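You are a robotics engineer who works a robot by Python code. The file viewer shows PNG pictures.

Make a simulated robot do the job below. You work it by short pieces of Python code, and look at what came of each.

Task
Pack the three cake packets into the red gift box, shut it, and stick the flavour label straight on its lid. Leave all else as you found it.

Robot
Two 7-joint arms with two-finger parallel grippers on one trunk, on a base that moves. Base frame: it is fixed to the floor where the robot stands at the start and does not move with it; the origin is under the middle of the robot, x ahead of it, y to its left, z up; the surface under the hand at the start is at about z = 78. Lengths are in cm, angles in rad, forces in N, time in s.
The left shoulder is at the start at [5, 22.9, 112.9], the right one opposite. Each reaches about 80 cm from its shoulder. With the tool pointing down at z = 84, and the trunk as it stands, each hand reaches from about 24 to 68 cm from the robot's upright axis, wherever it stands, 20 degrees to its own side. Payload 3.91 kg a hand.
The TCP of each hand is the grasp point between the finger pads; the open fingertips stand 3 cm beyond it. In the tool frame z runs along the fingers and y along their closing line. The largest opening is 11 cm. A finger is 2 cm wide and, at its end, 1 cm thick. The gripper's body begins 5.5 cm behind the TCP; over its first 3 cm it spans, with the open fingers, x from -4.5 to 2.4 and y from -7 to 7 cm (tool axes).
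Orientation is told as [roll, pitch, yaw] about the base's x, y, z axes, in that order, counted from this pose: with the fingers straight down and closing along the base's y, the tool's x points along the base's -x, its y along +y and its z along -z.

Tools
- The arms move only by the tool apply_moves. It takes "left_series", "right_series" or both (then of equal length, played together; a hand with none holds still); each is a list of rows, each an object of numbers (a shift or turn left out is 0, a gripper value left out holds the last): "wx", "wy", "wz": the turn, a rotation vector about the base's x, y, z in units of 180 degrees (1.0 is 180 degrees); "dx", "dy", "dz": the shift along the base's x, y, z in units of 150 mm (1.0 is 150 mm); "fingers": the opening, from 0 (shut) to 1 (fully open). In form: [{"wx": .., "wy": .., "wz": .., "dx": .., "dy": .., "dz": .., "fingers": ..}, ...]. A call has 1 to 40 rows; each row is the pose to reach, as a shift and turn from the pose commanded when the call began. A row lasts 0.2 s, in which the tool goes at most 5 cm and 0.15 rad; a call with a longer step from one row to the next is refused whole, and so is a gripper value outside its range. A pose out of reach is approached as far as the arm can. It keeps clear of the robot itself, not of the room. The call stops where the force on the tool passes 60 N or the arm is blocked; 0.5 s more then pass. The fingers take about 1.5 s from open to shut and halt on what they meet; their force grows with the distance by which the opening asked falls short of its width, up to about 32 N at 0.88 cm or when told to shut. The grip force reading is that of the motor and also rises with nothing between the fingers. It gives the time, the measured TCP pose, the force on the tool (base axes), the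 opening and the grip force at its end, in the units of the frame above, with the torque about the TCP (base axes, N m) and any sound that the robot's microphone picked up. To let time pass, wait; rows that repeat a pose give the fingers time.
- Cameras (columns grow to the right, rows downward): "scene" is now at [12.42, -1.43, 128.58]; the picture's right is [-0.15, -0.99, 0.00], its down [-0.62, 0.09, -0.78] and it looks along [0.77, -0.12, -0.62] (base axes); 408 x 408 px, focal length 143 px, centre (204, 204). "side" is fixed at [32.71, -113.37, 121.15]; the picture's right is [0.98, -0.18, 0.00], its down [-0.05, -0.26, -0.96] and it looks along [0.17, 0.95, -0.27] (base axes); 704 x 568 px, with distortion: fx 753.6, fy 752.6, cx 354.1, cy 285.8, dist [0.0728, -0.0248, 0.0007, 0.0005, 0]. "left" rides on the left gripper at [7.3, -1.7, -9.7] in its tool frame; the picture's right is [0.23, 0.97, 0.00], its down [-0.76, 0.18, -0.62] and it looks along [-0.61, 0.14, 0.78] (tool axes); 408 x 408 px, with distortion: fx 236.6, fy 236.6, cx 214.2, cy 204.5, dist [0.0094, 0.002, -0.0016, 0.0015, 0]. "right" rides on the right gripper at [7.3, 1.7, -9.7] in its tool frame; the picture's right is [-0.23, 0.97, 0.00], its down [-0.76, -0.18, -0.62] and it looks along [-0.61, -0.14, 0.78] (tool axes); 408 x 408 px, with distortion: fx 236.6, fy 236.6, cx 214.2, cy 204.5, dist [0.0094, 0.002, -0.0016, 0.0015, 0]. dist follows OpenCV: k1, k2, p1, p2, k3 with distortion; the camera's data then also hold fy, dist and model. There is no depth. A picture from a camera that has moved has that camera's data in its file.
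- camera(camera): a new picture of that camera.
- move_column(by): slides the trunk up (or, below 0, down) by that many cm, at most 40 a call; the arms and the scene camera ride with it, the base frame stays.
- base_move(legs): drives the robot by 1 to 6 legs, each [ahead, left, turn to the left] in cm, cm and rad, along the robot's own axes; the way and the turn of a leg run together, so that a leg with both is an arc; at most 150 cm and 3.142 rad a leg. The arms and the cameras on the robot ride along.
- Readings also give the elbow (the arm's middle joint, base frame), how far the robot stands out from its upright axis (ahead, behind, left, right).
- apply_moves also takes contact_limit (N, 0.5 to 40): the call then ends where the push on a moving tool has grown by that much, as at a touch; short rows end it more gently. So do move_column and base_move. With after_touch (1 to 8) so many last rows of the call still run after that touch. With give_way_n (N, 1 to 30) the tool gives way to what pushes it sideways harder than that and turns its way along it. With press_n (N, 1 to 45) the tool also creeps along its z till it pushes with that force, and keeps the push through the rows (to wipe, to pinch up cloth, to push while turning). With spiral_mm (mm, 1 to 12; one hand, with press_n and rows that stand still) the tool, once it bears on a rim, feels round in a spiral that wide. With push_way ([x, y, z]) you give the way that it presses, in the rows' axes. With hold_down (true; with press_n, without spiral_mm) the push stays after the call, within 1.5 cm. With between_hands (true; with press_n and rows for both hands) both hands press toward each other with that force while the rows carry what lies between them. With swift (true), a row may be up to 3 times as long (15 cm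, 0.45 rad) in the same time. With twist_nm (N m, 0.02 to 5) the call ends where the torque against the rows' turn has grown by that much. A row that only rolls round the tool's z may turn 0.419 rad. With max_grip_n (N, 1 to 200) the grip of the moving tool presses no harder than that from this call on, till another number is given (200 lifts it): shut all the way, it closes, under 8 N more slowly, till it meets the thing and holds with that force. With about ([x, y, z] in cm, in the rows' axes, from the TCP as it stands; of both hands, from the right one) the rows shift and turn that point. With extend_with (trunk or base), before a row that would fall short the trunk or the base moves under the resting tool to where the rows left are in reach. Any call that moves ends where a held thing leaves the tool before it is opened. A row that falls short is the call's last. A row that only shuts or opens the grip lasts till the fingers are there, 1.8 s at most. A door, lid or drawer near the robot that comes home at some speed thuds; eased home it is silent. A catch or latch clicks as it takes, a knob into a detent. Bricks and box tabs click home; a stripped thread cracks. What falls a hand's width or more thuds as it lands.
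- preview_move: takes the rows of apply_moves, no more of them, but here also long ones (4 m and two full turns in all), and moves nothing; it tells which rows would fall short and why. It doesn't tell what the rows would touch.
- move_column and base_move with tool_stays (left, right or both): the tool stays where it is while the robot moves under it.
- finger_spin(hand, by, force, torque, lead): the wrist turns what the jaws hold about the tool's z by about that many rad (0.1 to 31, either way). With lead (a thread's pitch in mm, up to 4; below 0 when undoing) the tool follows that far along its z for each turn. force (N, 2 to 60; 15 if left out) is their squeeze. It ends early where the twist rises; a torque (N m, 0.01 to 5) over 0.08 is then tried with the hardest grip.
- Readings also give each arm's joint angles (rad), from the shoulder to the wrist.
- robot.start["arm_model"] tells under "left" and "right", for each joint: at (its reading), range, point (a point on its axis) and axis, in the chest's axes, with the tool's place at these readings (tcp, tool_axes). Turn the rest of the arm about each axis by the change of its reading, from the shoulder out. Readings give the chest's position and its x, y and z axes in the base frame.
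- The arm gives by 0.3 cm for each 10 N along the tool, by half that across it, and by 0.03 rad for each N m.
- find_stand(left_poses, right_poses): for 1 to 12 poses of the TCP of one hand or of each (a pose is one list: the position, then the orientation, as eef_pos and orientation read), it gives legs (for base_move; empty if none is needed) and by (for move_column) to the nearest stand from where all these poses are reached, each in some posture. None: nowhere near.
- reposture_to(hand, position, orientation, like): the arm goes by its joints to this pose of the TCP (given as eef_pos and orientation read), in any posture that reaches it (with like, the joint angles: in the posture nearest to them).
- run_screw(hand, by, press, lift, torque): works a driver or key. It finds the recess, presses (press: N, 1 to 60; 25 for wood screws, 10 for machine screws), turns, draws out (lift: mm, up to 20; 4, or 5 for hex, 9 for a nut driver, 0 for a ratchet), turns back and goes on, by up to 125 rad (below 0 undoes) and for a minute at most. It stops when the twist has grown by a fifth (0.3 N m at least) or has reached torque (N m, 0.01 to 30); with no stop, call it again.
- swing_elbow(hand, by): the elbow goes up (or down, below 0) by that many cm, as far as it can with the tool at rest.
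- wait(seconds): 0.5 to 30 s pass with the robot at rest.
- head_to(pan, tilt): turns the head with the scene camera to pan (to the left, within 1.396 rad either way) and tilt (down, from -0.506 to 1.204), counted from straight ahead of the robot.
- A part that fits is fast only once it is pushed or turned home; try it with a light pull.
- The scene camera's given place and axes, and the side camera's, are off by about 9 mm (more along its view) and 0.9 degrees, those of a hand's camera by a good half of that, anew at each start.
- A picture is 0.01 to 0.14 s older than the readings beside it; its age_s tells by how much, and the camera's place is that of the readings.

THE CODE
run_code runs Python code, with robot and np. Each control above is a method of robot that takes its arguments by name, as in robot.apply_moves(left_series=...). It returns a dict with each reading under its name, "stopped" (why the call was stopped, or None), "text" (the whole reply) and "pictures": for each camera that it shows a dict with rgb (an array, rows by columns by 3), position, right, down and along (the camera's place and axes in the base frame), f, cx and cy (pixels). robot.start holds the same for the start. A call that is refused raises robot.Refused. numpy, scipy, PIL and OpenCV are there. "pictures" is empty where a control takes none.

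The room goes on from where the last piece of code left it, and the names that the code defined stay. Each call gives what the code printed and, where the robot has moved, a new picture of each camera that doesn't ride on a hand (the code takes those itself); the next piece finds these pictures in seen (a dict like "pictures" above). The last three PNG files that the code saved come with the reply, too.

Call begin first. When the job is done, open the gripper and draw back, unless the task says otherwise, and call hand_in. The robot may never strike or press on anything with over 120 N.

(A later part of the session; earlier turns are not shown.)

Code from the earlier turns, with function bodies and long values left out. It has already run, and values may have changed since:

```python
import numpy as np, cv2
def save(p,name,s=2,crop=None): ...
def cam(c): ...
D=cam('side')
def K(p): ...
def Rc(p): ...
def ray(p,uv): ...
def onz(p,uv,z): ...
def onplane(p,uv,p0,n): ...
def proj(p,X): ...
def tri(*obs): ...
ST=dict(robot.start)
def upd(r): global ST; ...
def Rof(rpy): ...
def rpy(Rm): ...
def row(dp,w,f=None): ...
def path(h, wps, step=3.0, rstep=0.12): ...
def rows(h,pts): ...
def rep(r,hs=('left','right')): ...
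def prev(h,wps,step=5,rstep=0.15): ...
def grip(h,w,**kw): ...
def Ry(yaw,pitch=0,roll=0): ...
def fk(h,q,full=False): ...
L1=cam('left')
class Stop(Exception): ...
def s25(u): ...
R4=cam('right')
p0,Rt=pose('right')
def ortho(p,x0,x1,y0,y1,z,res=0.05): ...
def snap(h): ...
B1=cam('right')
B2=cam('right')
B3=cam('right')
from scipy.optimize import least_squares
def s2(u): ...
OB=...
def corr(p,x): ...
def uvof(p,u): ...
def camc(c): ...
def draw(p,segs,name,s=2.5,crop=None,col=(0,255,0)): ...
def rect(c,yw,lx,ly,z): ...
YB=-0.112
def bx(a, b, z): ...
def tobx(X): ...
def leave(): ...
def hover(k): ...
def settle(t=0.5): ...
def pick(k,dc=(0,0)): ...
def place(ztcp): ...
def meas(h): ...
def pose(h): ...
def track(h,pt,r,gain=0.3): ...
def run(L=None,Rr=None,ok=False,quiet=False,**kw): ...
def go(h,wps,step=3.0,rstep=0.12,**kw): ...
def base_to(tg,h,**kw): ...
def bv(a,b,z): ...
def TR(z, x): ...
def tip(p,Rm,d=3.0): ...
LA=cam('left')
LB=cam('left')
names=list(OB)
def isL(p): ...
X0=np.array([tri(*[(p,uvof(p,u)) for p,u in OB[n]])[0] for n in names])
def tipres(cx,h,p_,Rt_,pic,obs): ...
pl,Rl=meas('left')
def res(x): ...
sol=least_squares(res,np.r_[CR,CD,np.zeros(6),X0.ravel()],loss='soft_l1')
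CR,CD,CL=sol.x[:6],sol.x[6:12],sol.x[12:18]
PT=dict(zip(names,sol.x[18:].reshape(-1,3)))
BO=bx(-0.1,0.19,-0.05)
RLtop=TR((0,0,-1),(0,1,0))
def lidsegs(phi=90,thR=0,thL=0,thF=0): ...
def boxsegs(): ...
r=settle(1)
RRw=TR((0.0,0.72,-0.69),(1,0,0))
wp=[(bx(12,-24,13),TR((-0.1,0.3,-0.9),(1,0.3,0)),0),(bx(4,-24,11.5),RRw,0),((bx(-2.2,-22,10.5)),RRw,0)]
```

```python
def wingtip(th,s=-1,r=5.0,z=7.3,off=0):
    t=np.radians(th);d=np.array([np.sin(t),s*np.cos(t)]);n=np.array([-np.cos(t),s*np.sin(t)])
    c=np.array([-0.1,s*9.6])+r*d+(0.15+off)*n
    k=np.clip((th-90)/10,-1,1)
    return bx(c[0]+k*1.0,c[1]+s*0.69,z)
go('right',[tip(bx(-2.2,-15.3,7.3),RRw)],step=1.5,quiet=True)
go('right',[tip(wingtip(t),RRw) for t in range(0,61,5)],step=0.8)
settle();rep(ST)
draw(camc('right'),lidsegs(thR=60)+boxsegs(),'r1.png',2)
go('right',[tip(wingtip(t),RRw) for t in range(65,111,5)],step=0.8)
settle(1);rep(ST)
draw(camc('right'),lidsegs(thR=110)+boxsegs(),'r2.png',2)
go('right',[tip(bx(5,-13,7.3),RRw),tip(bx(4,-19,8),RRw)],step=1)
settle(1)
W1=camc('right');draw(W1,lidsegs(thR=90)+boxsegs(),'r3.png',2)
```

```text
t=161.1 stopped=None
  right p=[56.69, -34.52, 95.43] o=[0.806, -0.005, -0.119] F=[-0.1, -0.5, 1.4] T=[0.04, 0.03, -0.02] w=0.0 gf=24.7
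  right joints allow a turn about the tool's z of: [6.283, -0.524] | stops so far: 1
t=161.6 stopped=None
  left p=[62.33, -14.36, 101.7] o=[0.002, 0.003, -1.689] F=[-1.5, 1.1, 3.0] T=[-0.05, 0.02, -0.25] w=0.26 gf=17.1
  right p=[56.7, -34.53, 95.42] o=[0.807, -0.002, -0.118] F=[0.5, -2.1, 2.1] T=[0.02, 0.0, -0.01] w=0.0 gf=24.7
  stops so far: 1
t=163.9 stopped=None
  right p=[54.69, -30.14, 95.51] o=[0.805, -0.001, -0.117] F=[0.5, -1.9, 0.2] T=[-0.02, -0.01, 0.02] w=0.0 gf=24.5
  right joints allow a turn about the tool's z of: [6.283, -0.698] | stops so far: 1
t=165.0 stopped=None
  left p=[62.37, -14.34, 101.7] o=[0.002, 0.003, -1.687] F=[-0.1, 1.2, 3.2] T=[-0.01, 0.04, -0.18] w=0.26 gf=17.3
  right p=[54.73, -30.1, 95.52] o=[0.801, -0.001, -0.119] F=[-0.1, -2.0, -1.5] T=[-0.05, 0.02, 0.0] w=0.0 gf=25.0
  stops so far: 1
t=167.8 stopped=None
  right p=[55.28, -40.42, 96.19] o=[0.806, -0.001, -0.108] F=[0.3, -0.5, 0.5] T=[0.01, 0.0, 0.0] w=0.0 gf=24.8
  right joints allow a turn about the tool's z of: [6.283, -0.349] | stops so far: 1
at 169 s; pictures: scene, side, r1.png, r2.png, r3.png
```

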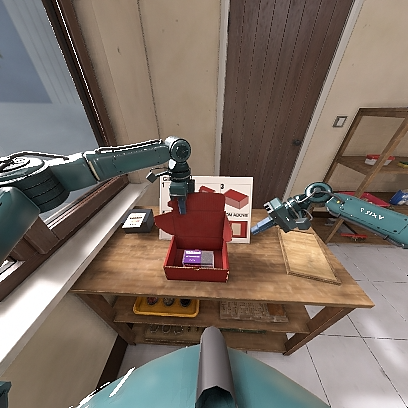

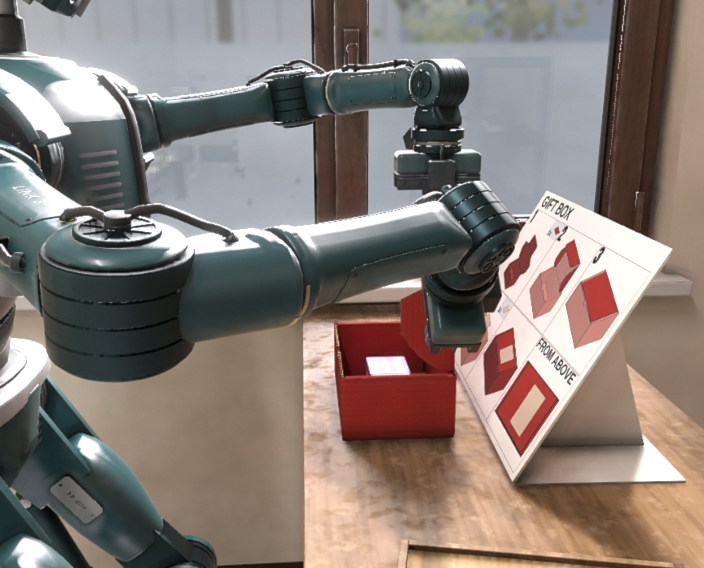

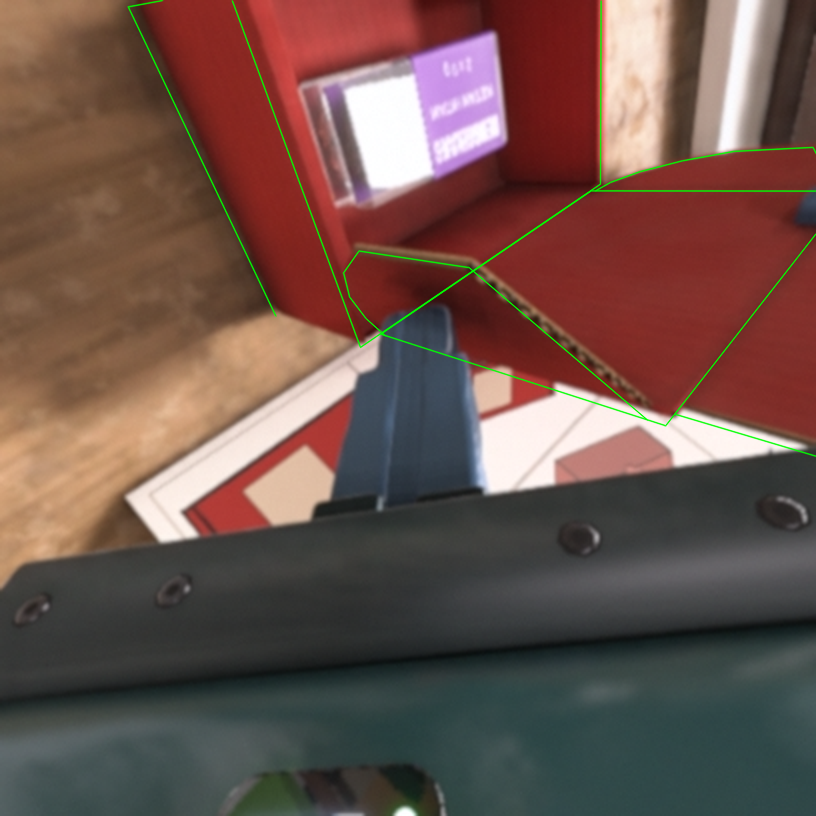

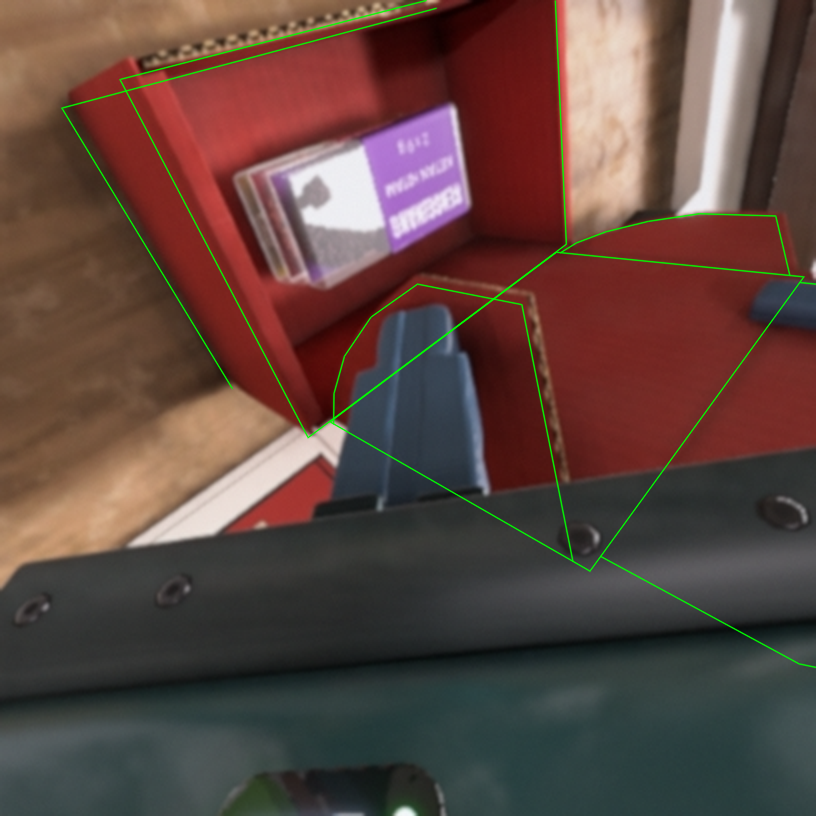

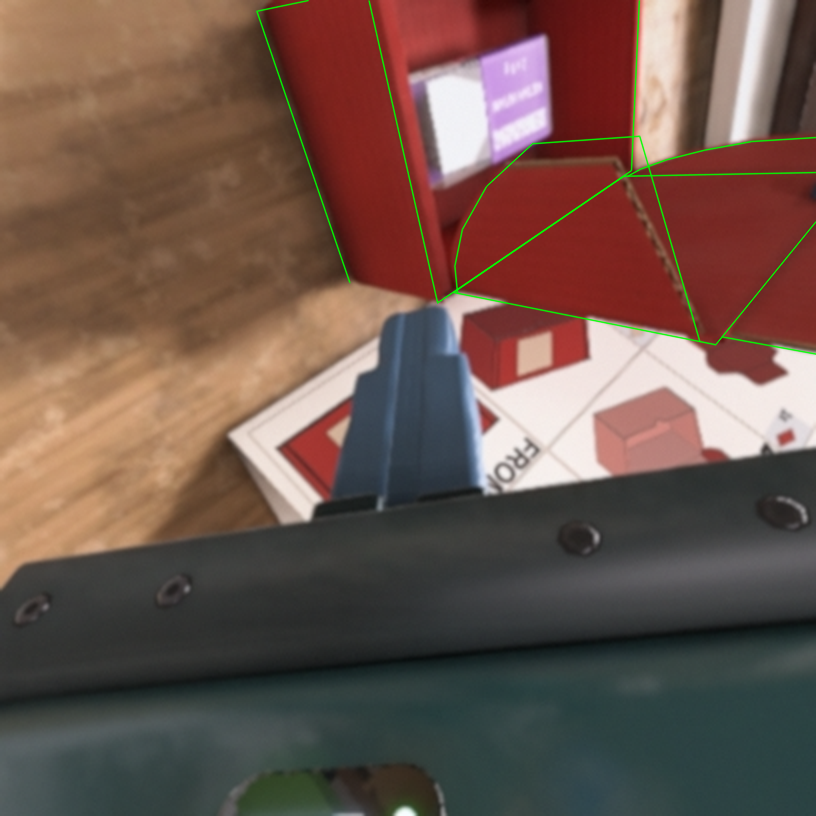

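```python
def wingang(p,uv,s=-1,sc=2,zz=10.15):
    q=tobx(onz(p,(uv[0]/sc-0.25,uv[1]/sc-0.25),BO[2]+zz));d=q[:2]-np.array([-0.1,s*9.6])
    return np.degrees(np.arctan2(d[0],s*d[1])),np.linalg.norm(d)
print(wingang(W1,(620,160)),wingang(W1,(510,163),zz=6))
settle(5)
W2=camc('right');draw(W2,lidsegs(thR=75)+boxsegs(),'r3.png',2)
draw(camc('left'),lidsegs(thR=75)+boxsegs(),'l.png',2)
```

```text
(np.float64(79.81101117324597), np.float64(7.006262535619401)) (np.float64(78.23826981261853), np.float64(7.139497205445922))
at 174 s; pictures: scene, side, r3.png, l.png
```

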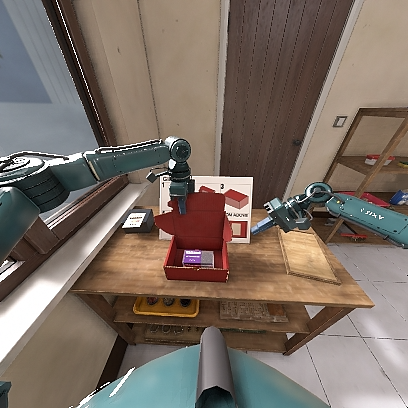

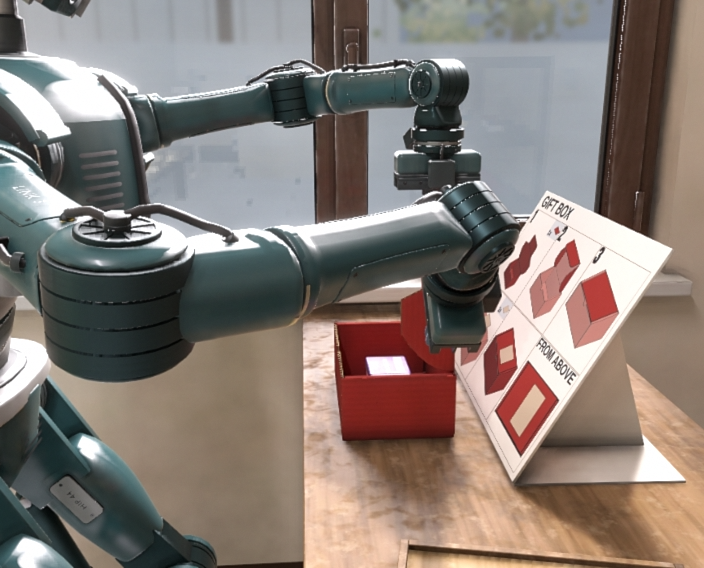

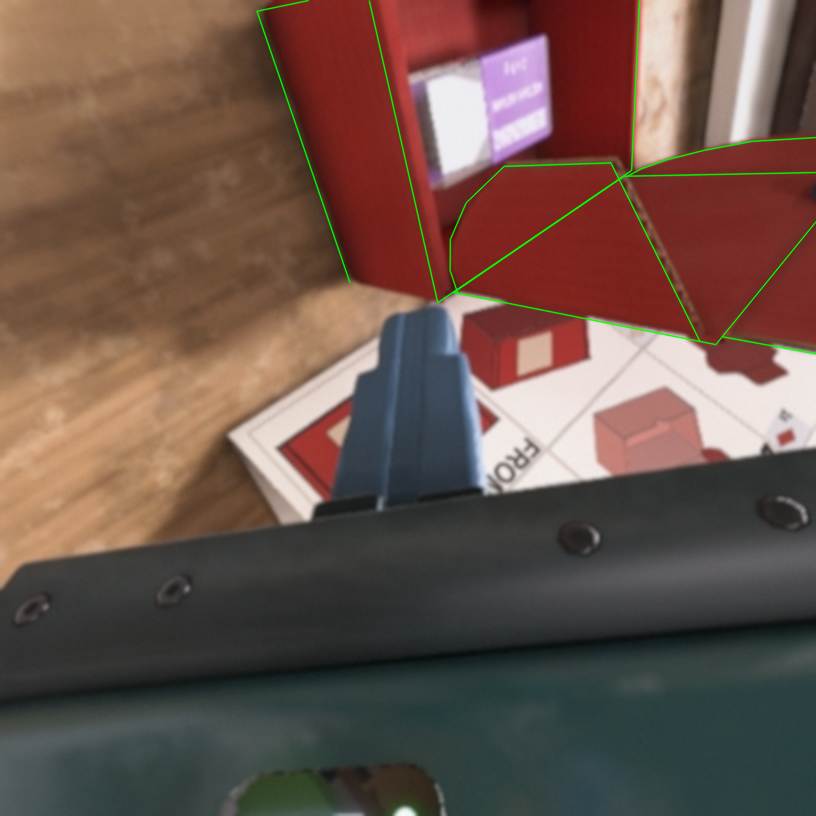

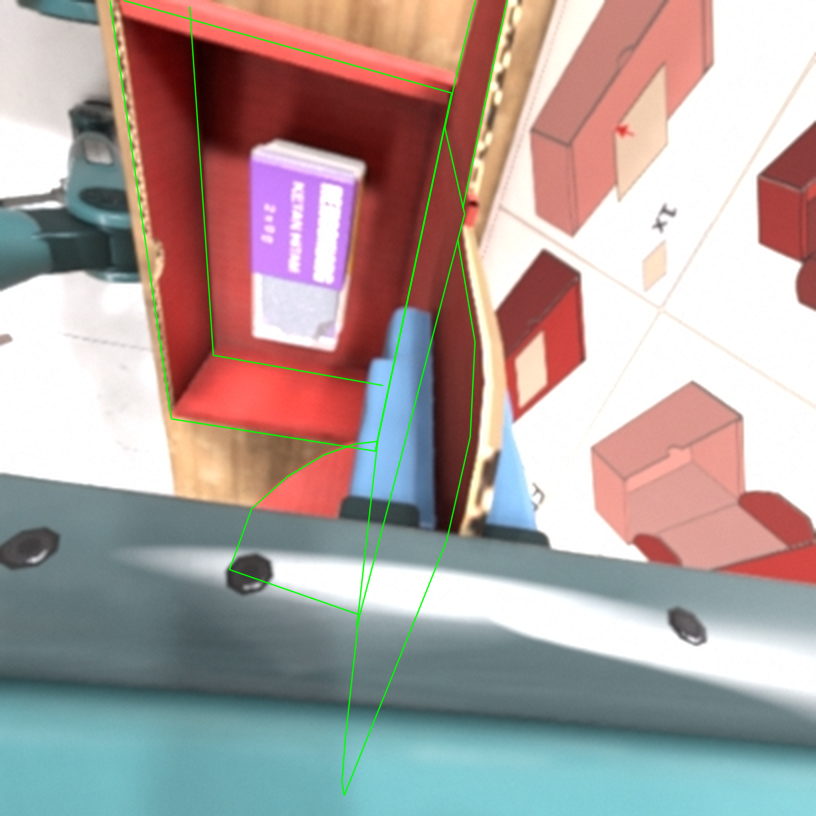

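```python
def overfold(h,Rw,s,th,t0=75):
    go(h,[tip(wingtip(t0,s,off=0.8),Rw)],step=1.5,quiet=True)
    go(h,[tip(wingtip(t,s),Rw) for t in list(range(t0,th,5))+[th]],step=0.8,quiet=True)
    settle(1);rep(ST)
    P1=camc(h)
    go(h,[tip(wingtip(t,s,off=0.3),Rw) for t in range(th,85,-10)]+[tip(bx(5,s*13,7.3),Rw),tip(bx(4,s*19,8),Rw)],step=1,quiet=True)
    settle(1)
    return P1,camc(h)
P1,W1=overfold('right',RRw,-1,127)
draw(P1,lidsegs(thR=127)+boxsegs(),'r2.png',2)
draw(W1,lidsegs(thR=90)+boxsegs(),'r3.png',2)
```

```text
t=179.5 stopped=None
  left p=[62.4, -14.32, 101.78] o=[0.002, 0.002, -1.68] F=[1.5, 0.7, 3.9] T=[-0.01, 0.01, -0.03] w=0.26 gf=17.0
  right p=[55.72, -28.7, 95.49] o=[0.805, -0.002, -0.108] F=[-1.4, -1.6, -0.9] T=[-0.02, 0.01, 0.02] w=0.0 gf=24.7
  stops so far: 1
at 184 s; pictures: scene, side, r2.png, r3.png
```

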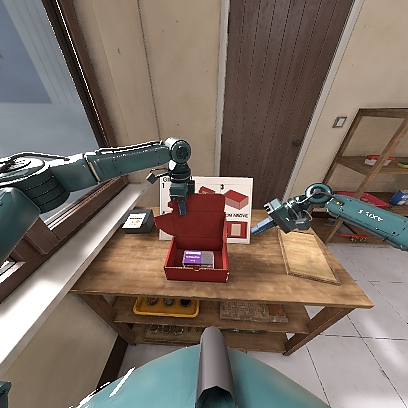

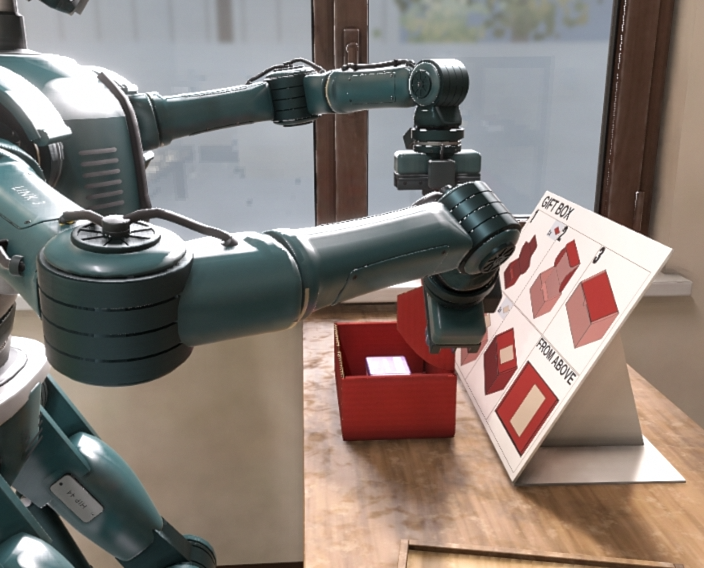

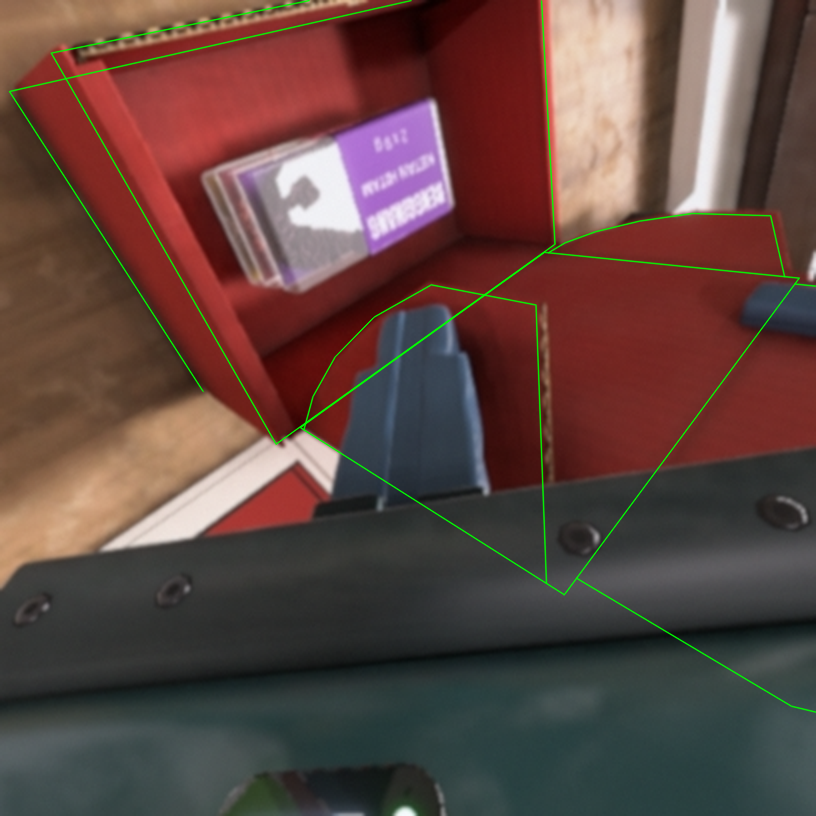

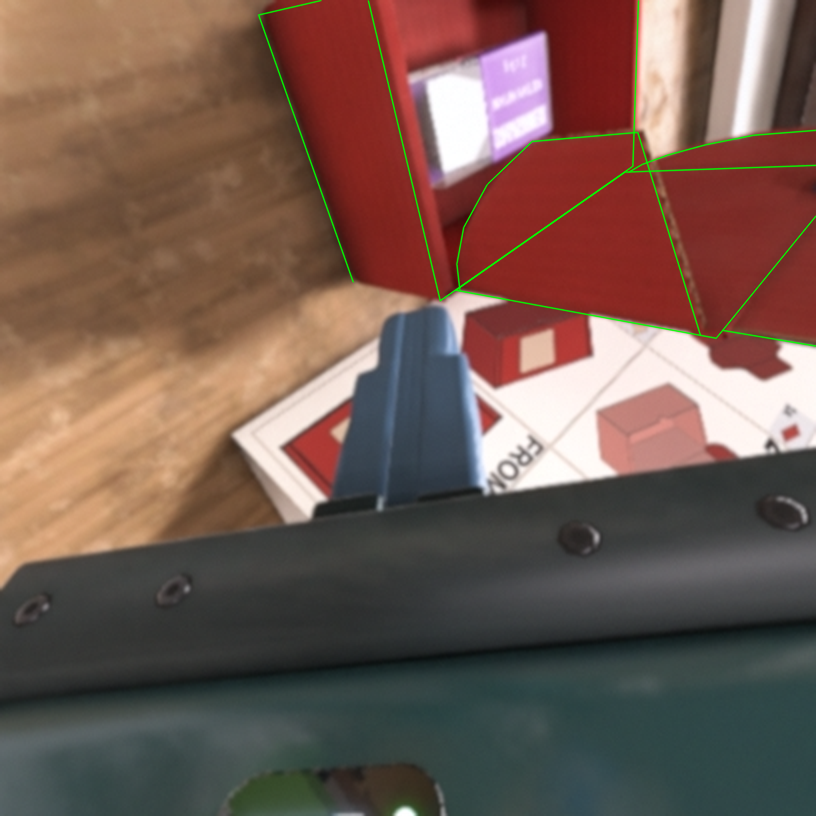

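```python
P1,W1=overfold('right',RRw,-1,130,t0=85)
go('right',[(bx(14,-24,14),TR((-0.2,0.3,-0.9),(1,0.3,0)),3.5)])
grip('left',3.5)
go('left',[(bx(-0.1,5.5,25),)],step=2,quiet=True)
go('left',[(bx(8,14,25),Ry(YB-0.9,-0.1)),(bx(12,22,16),Ry(YB-0.3,-0.2,-0.3))]);print(ST['left_elbow'],ST['left_joint angles'])
go('right',[(bx(13,-11,12),Ry(YB,-0.55))]);settle()
W3=camc('right');draw(W3,lidsegs(thR=90)+boxsegs(),'r3.png',2.5)
```

```text
t=188.8 stopped=None
  left p=[62.41, -14.33, 101.78] o=[0.002, 0.002, -1.679] F=[0.2, 1.3, 3.3] T=[-0.04, 0.01, 0.01] w=0.26 gf=17.1
  right p=[55.84, -28.73, 95.55] o=[0.807, -0.004, -0.11] F=[-1.1, -1.0, -1.6] T=[-0.04, 0.02, 0.01] w=0.0 gf=24.7
  stops so far: 1
t=194.9 stopped=None
  right p=[45.16, -41.96, 99.98] o=[0.377, -0.103, -0.451] F=[-0.6, 0.0, -0.1] T=[0.03, 0.03, 0.05] w=3.49 gf=0.1
  right joints allow a turn about the tool's z of: [4.712, -1.222] | stops so far: 1
t=196.0 stopped=None
  left p=[62.4, -14.32, 101.77] o=[0.002, 0.002, -1.68] F=[0.7, 0.3, -0.1] T=[-0.04, 0.03, 0.01] w=3.48 gf=0.1
  left joints allow a turn about the tool's z of: [2.269, -3.665] | stops so far: 1
t=200.5 stopped=None
  left p=[52.21, 3.27, 102.17] o=[-0.297, -0.2, -0.411] F=[0.0, 0.3, 1.1] T=[-0.04, 0.01, -0.01] w=3.48 gf=0.0
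  left joints allow a turn about the tool's z of: [3.316, -2.618] | stops so far: 1
[30.52, 31.34, 115.84] [1.714, 1.248, -1.543, 2.007, 1.861, -1.391, 0.431]
t=202.1 stopped=None
  right p=[47.6, -29.19, 98.2] o=[-0.001, -0.549, -0.111] F=[0.9, -0.2, 0.3] T=[-0.01, 0.0, 0.01] w=3.49 gf=0.0
  right joints allow a turn about the tool's z of: [4.712, -1.745] | stops so far: 1
at 203 s; pictures: scene, side, r3.png
```

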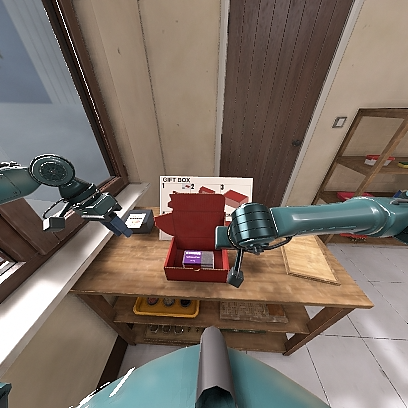

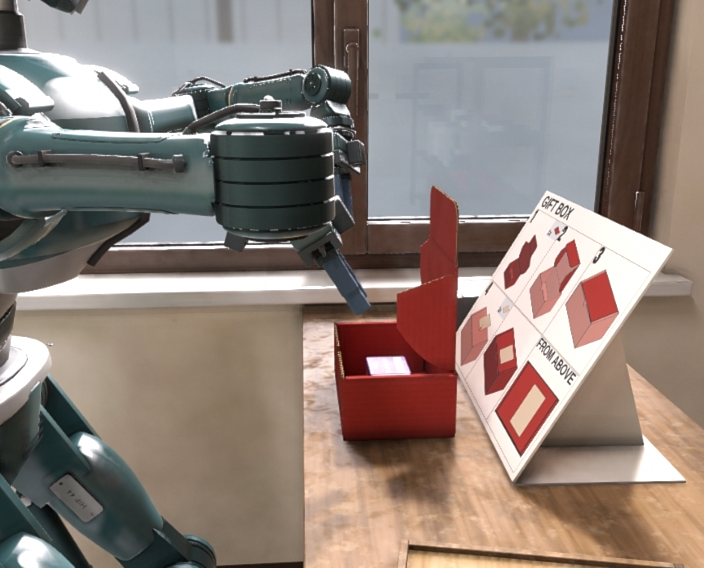

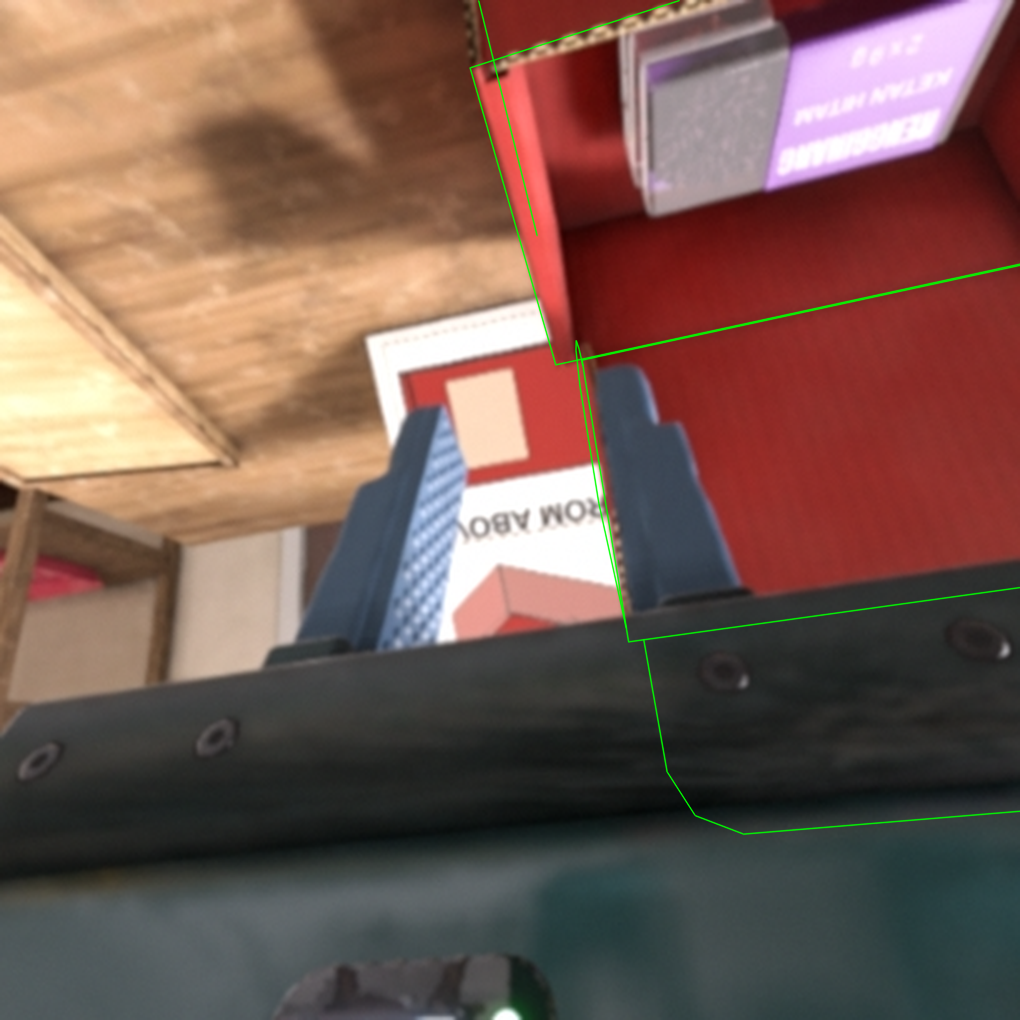

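```python
go('right',[(bx(14,-11,20),Ry(YB-0.5,-0.3)),(bx(10,-7,25.5),Ry(YB-1.3,-0.1)),(bx(5,-5,25.5),RLtop,3.5),(bx(-0.05,-5,25.0),None,3.5)]);settle()
print(ST['right_elbow'],ST['right_joint angles'])
go('right',[(bx(-0.05,-5,17.5),)],step=1.5,quiet=True)
go('right',[(bx(-0.05,-5,15.55),)],step=0.5,contact_limit=4,ok=True)
grip('right',0,max_grip_n=15)
r=settle(1);rep(r,('right',))
RLw=TR((0.0,-0.72,-0.69),(1,0,0))
wp=[(bx(4,24,11.5),RLw,0),((bx(-2.2,22,10.5)),RLw,0)]
prev('left',wp)
go('left',wp);settle()
print(ST['left_elbow'],ST['left_joint angles'])
draw(camc('left'),lidsegs(thR=92)+boxsegs(),'l.png',2)
draw(camc('right'),lidsegs(thR=92)+boxsegs(),'r.png',2)
```

```text
t=206.5 stopped=None
  right p=[61.12, -24.98, 110.95] o=[0.0, -0.004, -1.682] F=[-0.9, 0.4, -0.1] T=[0.0, 0.0, -0.02] w=3.49 gf=0.1
  right joints allow a turn about the tool's z of: [3.84, -2.269] | stops so far: 1
[39.97, -45.53, 124.22] [1.906, 0.089, -1.6, 1.016, -1.288, 1.747, -0.623]
t=209.5 stopped=None
  right p=[61.02, -24.88, 101.74] o=[0.002, -0.004, -1.682] F=[0.0, -1.2, 0.5] T=[0.04, 0.02, 0.03] w=3.49 gf=0.1
  right joints allow a turn about the tool's z of: [3.665, -2.443] | stops so far: 1
t=211.6 stopped=None
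  right p=[61.14, -24.75, 101.75] o=[0.005, 0.002, -1.682] F=[-0.2, 0.2, 2.5] T=[-0.03, -0.03, -0.08] w=0.26 gf=32.0
  right joints allow a turn about the tool's z of: [3.665, -2.443] | stops so far: 1
t=212.6 stopped=None
  right p=[61.17, -24.75, 101.75] o=[0.001, 0.002, -1.683] F=[0.6, 0.0, 2.3] T=[-0.02, -0.1, -0.02] w=0.26 gf=16.3
  stops so far: 1
every row is in reach
t=214.7 stopped=None
  left p=[66.46, 1.84, 96.8] o=[-0.811, 0.001, -0.11] F=[0.1, -0.3, -0.7] T=[-0.02, 0.01, 0.0] w=0.0 gf=10.9
  left joints allow a turn about the tool's z of: [3.142, -3.142] | stops so far: 1
[39.09, 24.63, 112.38] [1.47, 0.888, -1.557, 1.147, 2.346, -1.325, 0.119]
at 215 s; pictures: scene, side, l.png, r.png
```

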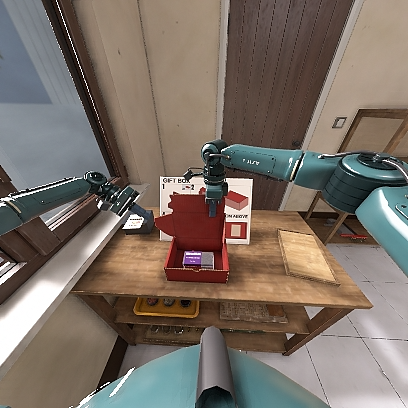

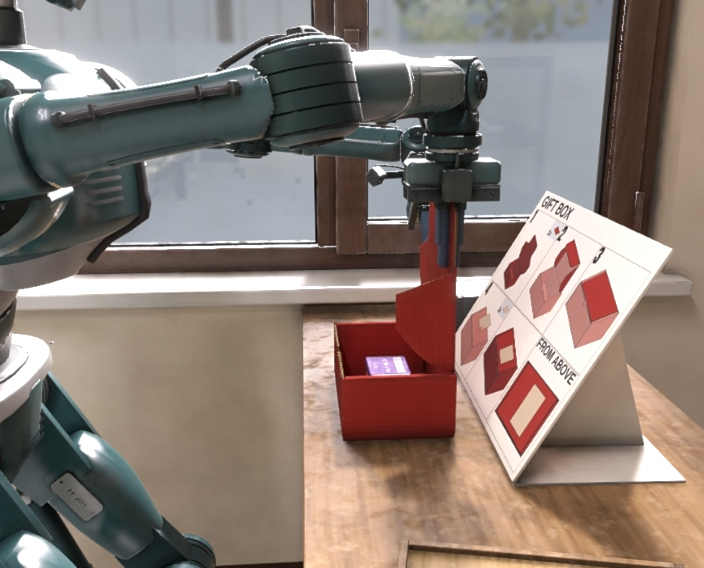

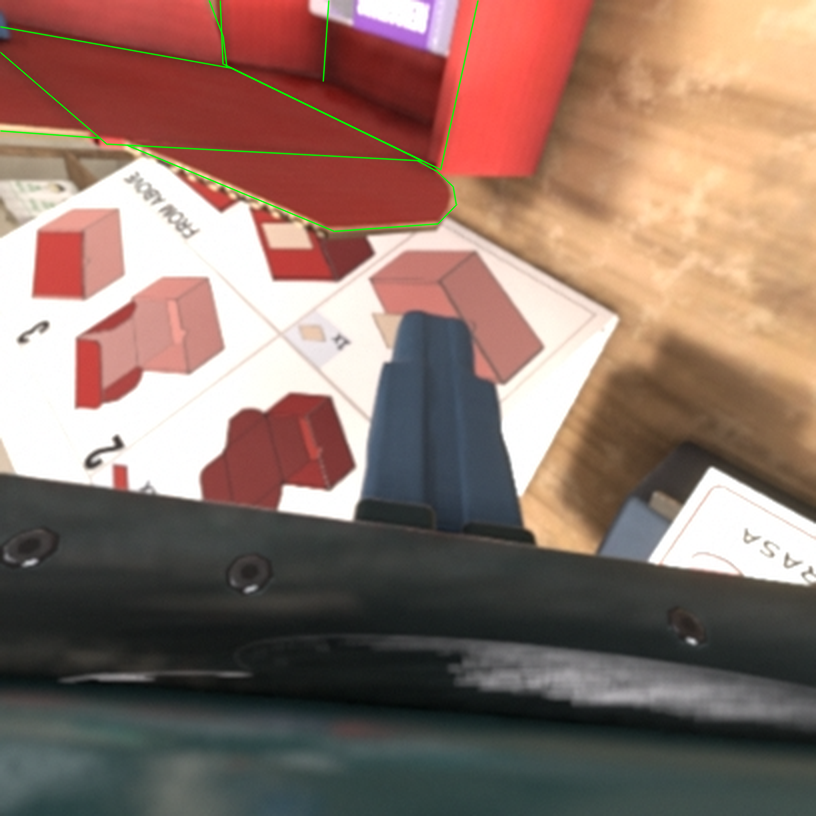

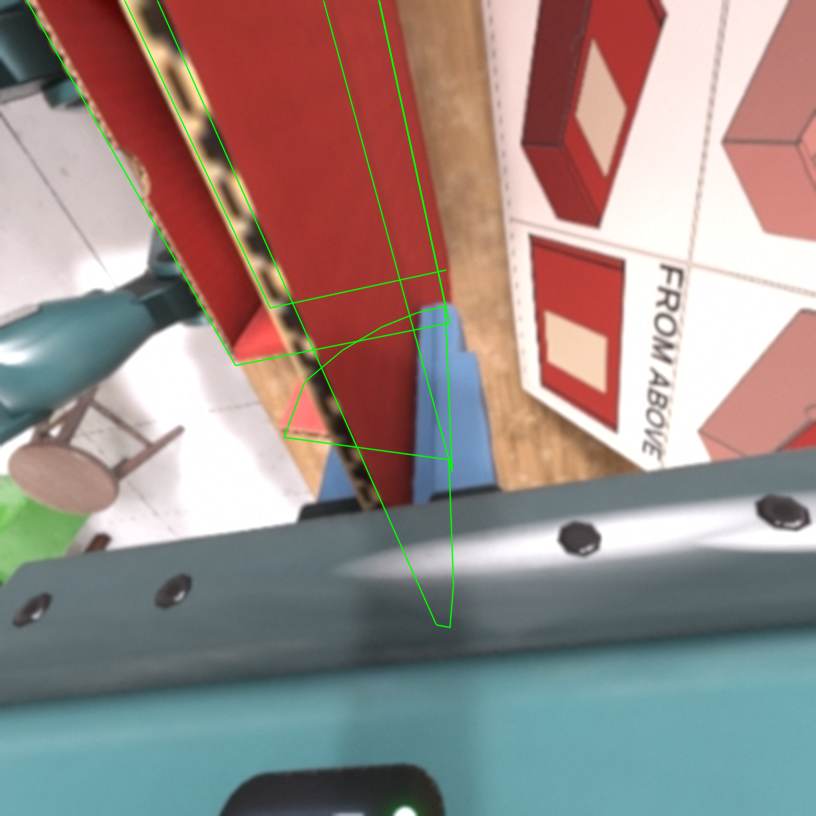

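```python
go('left',[tip(bx(-2.2,15.3,7.3),RLw)],step=1.5,quiet=True)
go('left',[tip(wingtip(t,1),RLw) for t in list(range(0,126,5))+[126]],step=0.8)
settle(1);rep(ST)
draw(camc('left'),lidsegs(thR=92,thL=126)+boxsegs(),'r2.png',2)
go('left',[tip(wingtip(t,1,off=0.3),RLw) for t in range(126,85,-10)]+[tip(bx(5,13,7.3),RLw),tip(bx(4,19,8),RLw)],step=1,quiet=True)
settle(1)
W1=camc('left');draw(W1,lidsegs(thR=92,thL=90)+boxsegs(),'r3.png',2)
```

```text
t=222.5 stopped=None
  left p=[57.75, -9.71, 95.4] o=[-0.806, -0.002, -0.114] F=[0.5, 2.4, -0.3] T=[0.1, 0.01, 0.0] w=0.0 gf=11.0
  left joints allow a turn about the tool's z of: [3.665, -2.967] | stops so far: 1
t=223.5 stopped=None
  left p=[57.75, -9.71, 95.4] o=[-0.806, -0.002, -0.114] F=[0.4, 2.6, -0.7] T=[0.03, 0.0, 0.07] w=0.0 gf=10.5
  right p=[61.05, -24.96, 101.73] o=[-0.002, 0.002, -1.678] F=[0.2, -2.7, 3.5] T=[0.03, -0.01, 0.17] w=0.26 gf=16.7
  stops so far: 1
at 228 s; pictures: scene, side, r2.png, r3.png
```

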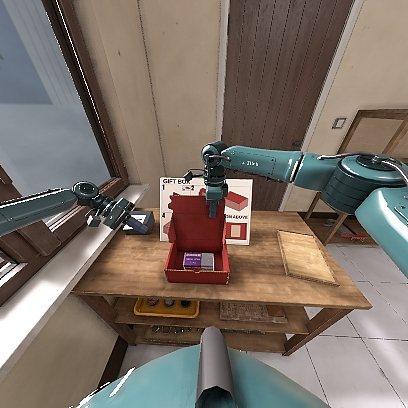

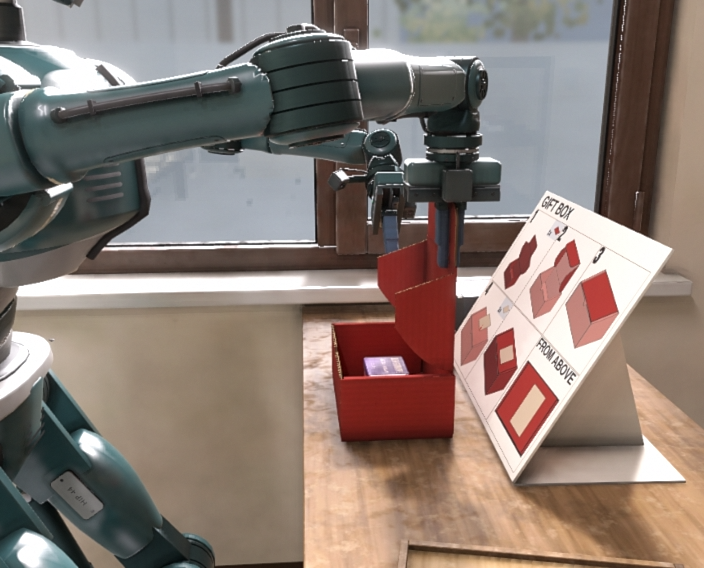

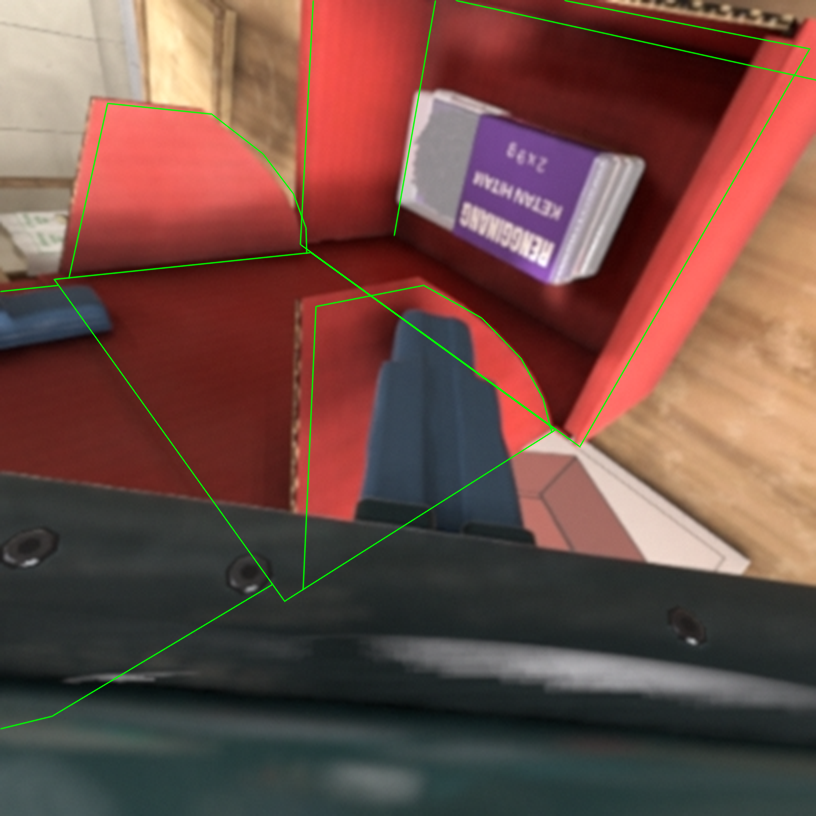

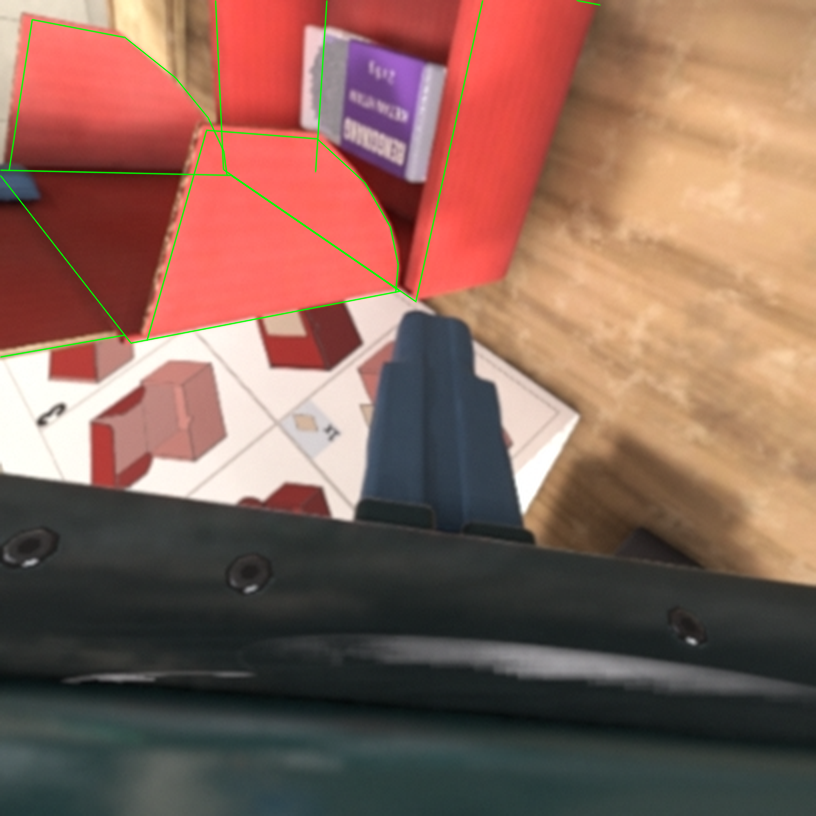

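```python
go('left',[(bx(12,18,11),TR((-0.2,-0.35,-0.9),(1,-0.2,0)),5),(bx(15,11.3,11),Ry(YB,-0.55),7)]);settle()
print(ST['left_elbow'],ST['left_joint angles'])
W3=camc('left');draw(W3,lidsegs(thR=92,thL=90)+boxsegs(),'r3.png',2.5)
Dc=camc('side');draw(Dc,lidsegs(thR=92,thL=90)+boxsegs(),'d.png',4,(310,200,500,460))
```

```text
t=230.2 stopped=None
  left p=[47.95, -7.01, 97.23] o=[0.006, -0.556, -0.117] F=[0.0, 0.1, 0.1] T=[0.0, 0.04, -0.03] w=7.05 gf=0.1
  left joints allow a turn about the tool's z of: [5.061, -1.745] | stops so far: 1
[39.86, 24.0, 117.7] [1.724, 0.859, -1.796, 2.454, 0.993, -1.454, 1.653]
at 231 s; pictures: scene, side, r3.png, d.png
```

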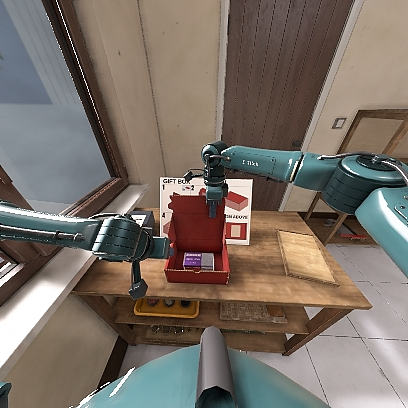

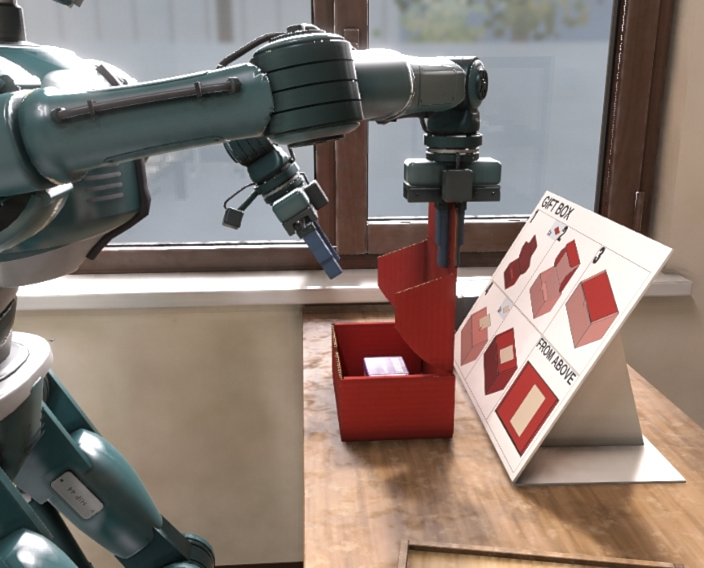

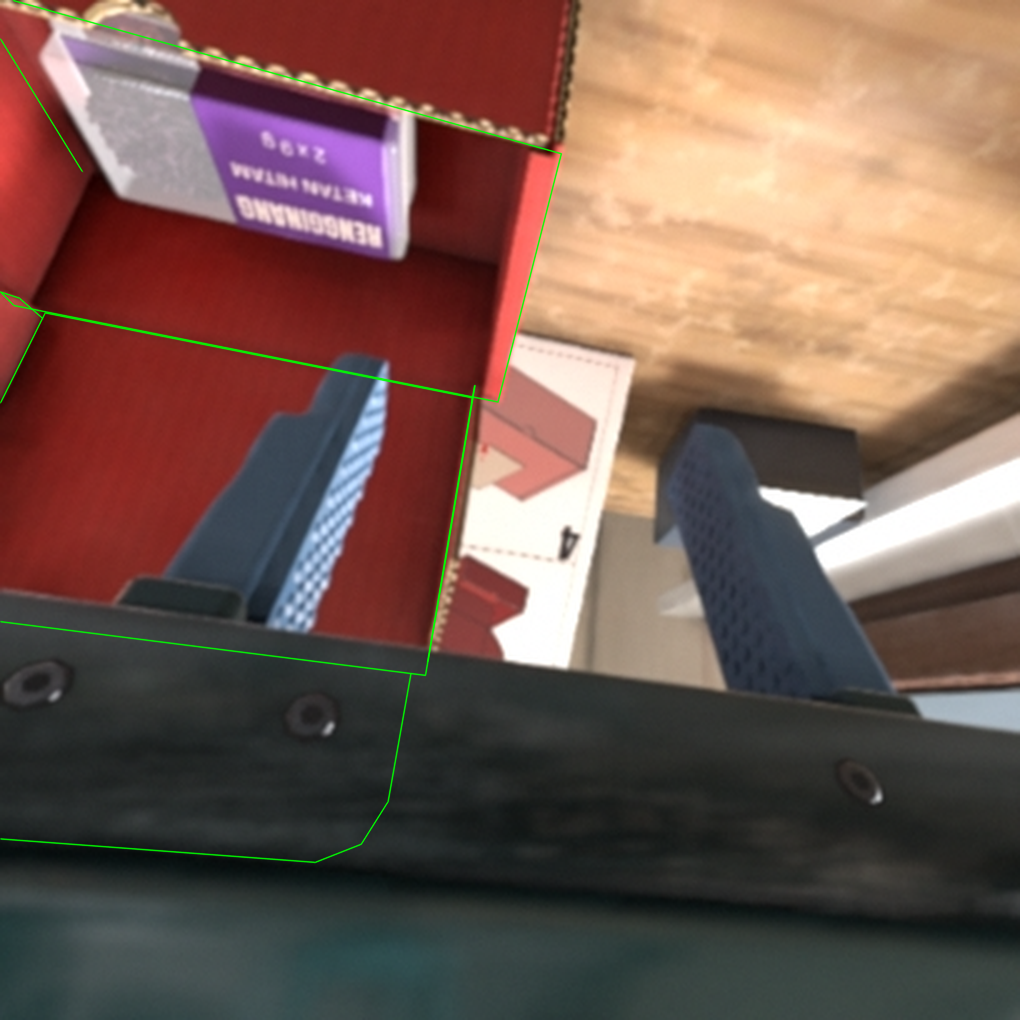

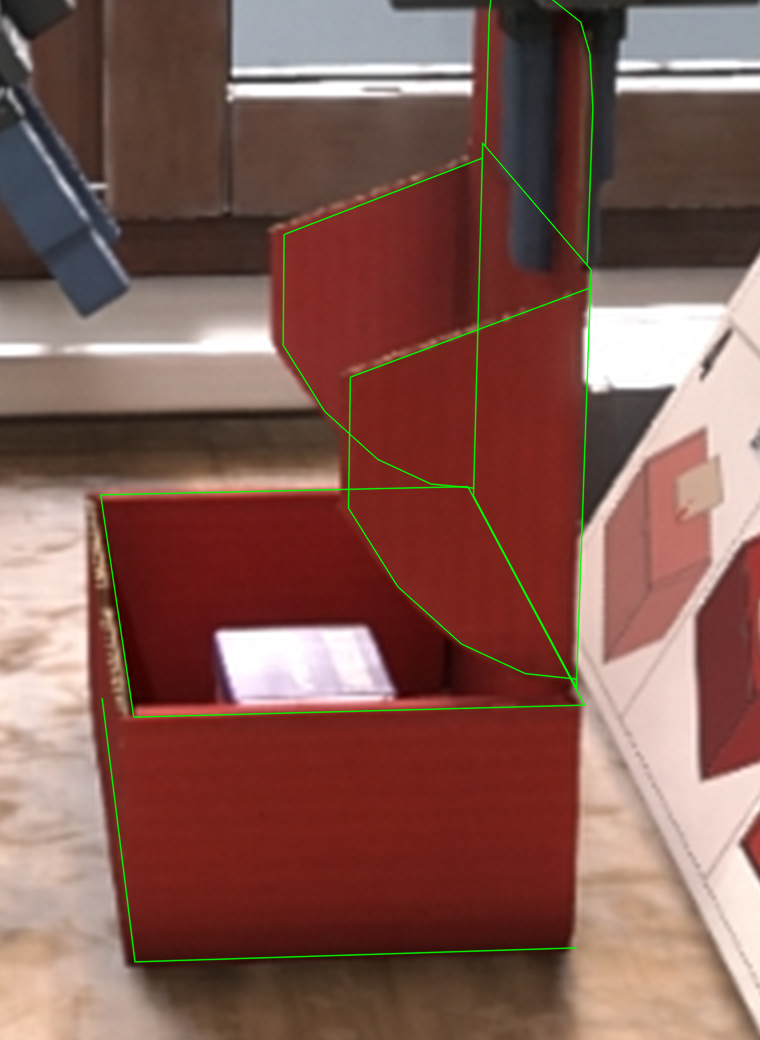

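```python
BO=bx(0.3,0,0);YB=-0.103
RLw=TR((0.0,-0.72,-0.69),(1,0,0))
go('left',[(bx(12,18,11),TR((-0.2,-0.35,-0.9),(1,-0.2,0)),0),tip(bx(5,16,8),RLw)+(0,)],quiet=True)
grip('left',0)
P1,W1=overfold('left',RLw,1,134,t0=85)
go('left',[(bx(12,18,11),TR((-0.2,-0.35,-0.9),(1,-0.2,0)),5),(bx(15,11.3,11),Ry(YB,-0.55),7)]);settle()
W3=camc('left');draw(W3,lidsegs(thR=92,thL=90)+boxsegs(),'r3.png',2.5)
Dc=camc('side');draw(Dc,lidsegs(thR=92,thL=90)+boxsegs(),'d.png',4,(310,200,500,460))
```

```text
t=234.2 stopped=None
  left p=[58.29, -1.25, 96.31] o=[-0.813, -0.002, -0.105] F=[0.3, -0.4, 0.2] T=[-0.01, 0.01, -0.02] w=0.49 gf=0.1
  left joints allow a turn about the tool's z of: [3.316, -2.967] | stops so far: 1
t=238.7 stopped=None
  left p=[57.86, -10.39, 95.45] o=[-0.803, 0.004, -0.102] F=[-0.6, 0.1, -0.7] T=[0.04, 0.02, -0.07] w=0.0 gf=13.4
  right p=[61.09, -24.96, 101.72] o=[-0.002, 0.001, -1.685] F=[1.3, -0.9, 3.2] T=[0.02, 0.02, -0.01] w=0.26 gf=17.1
  stops so far: 1
t=246.0 stopped=None
  left p=[47.67, -7.07, 97.03] o=[-0.003, -0.549, -0.103] F=[-0.1, 0.5, -0.5] T=[0.01, 0.03, -0.02] w=7.02 gf=0.0
  left joints allow a turn about the tool's z of: [5.061, -1.745] | stops so far: 1
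at 246 s; pictures: scene, side, r3.png, d.png
```

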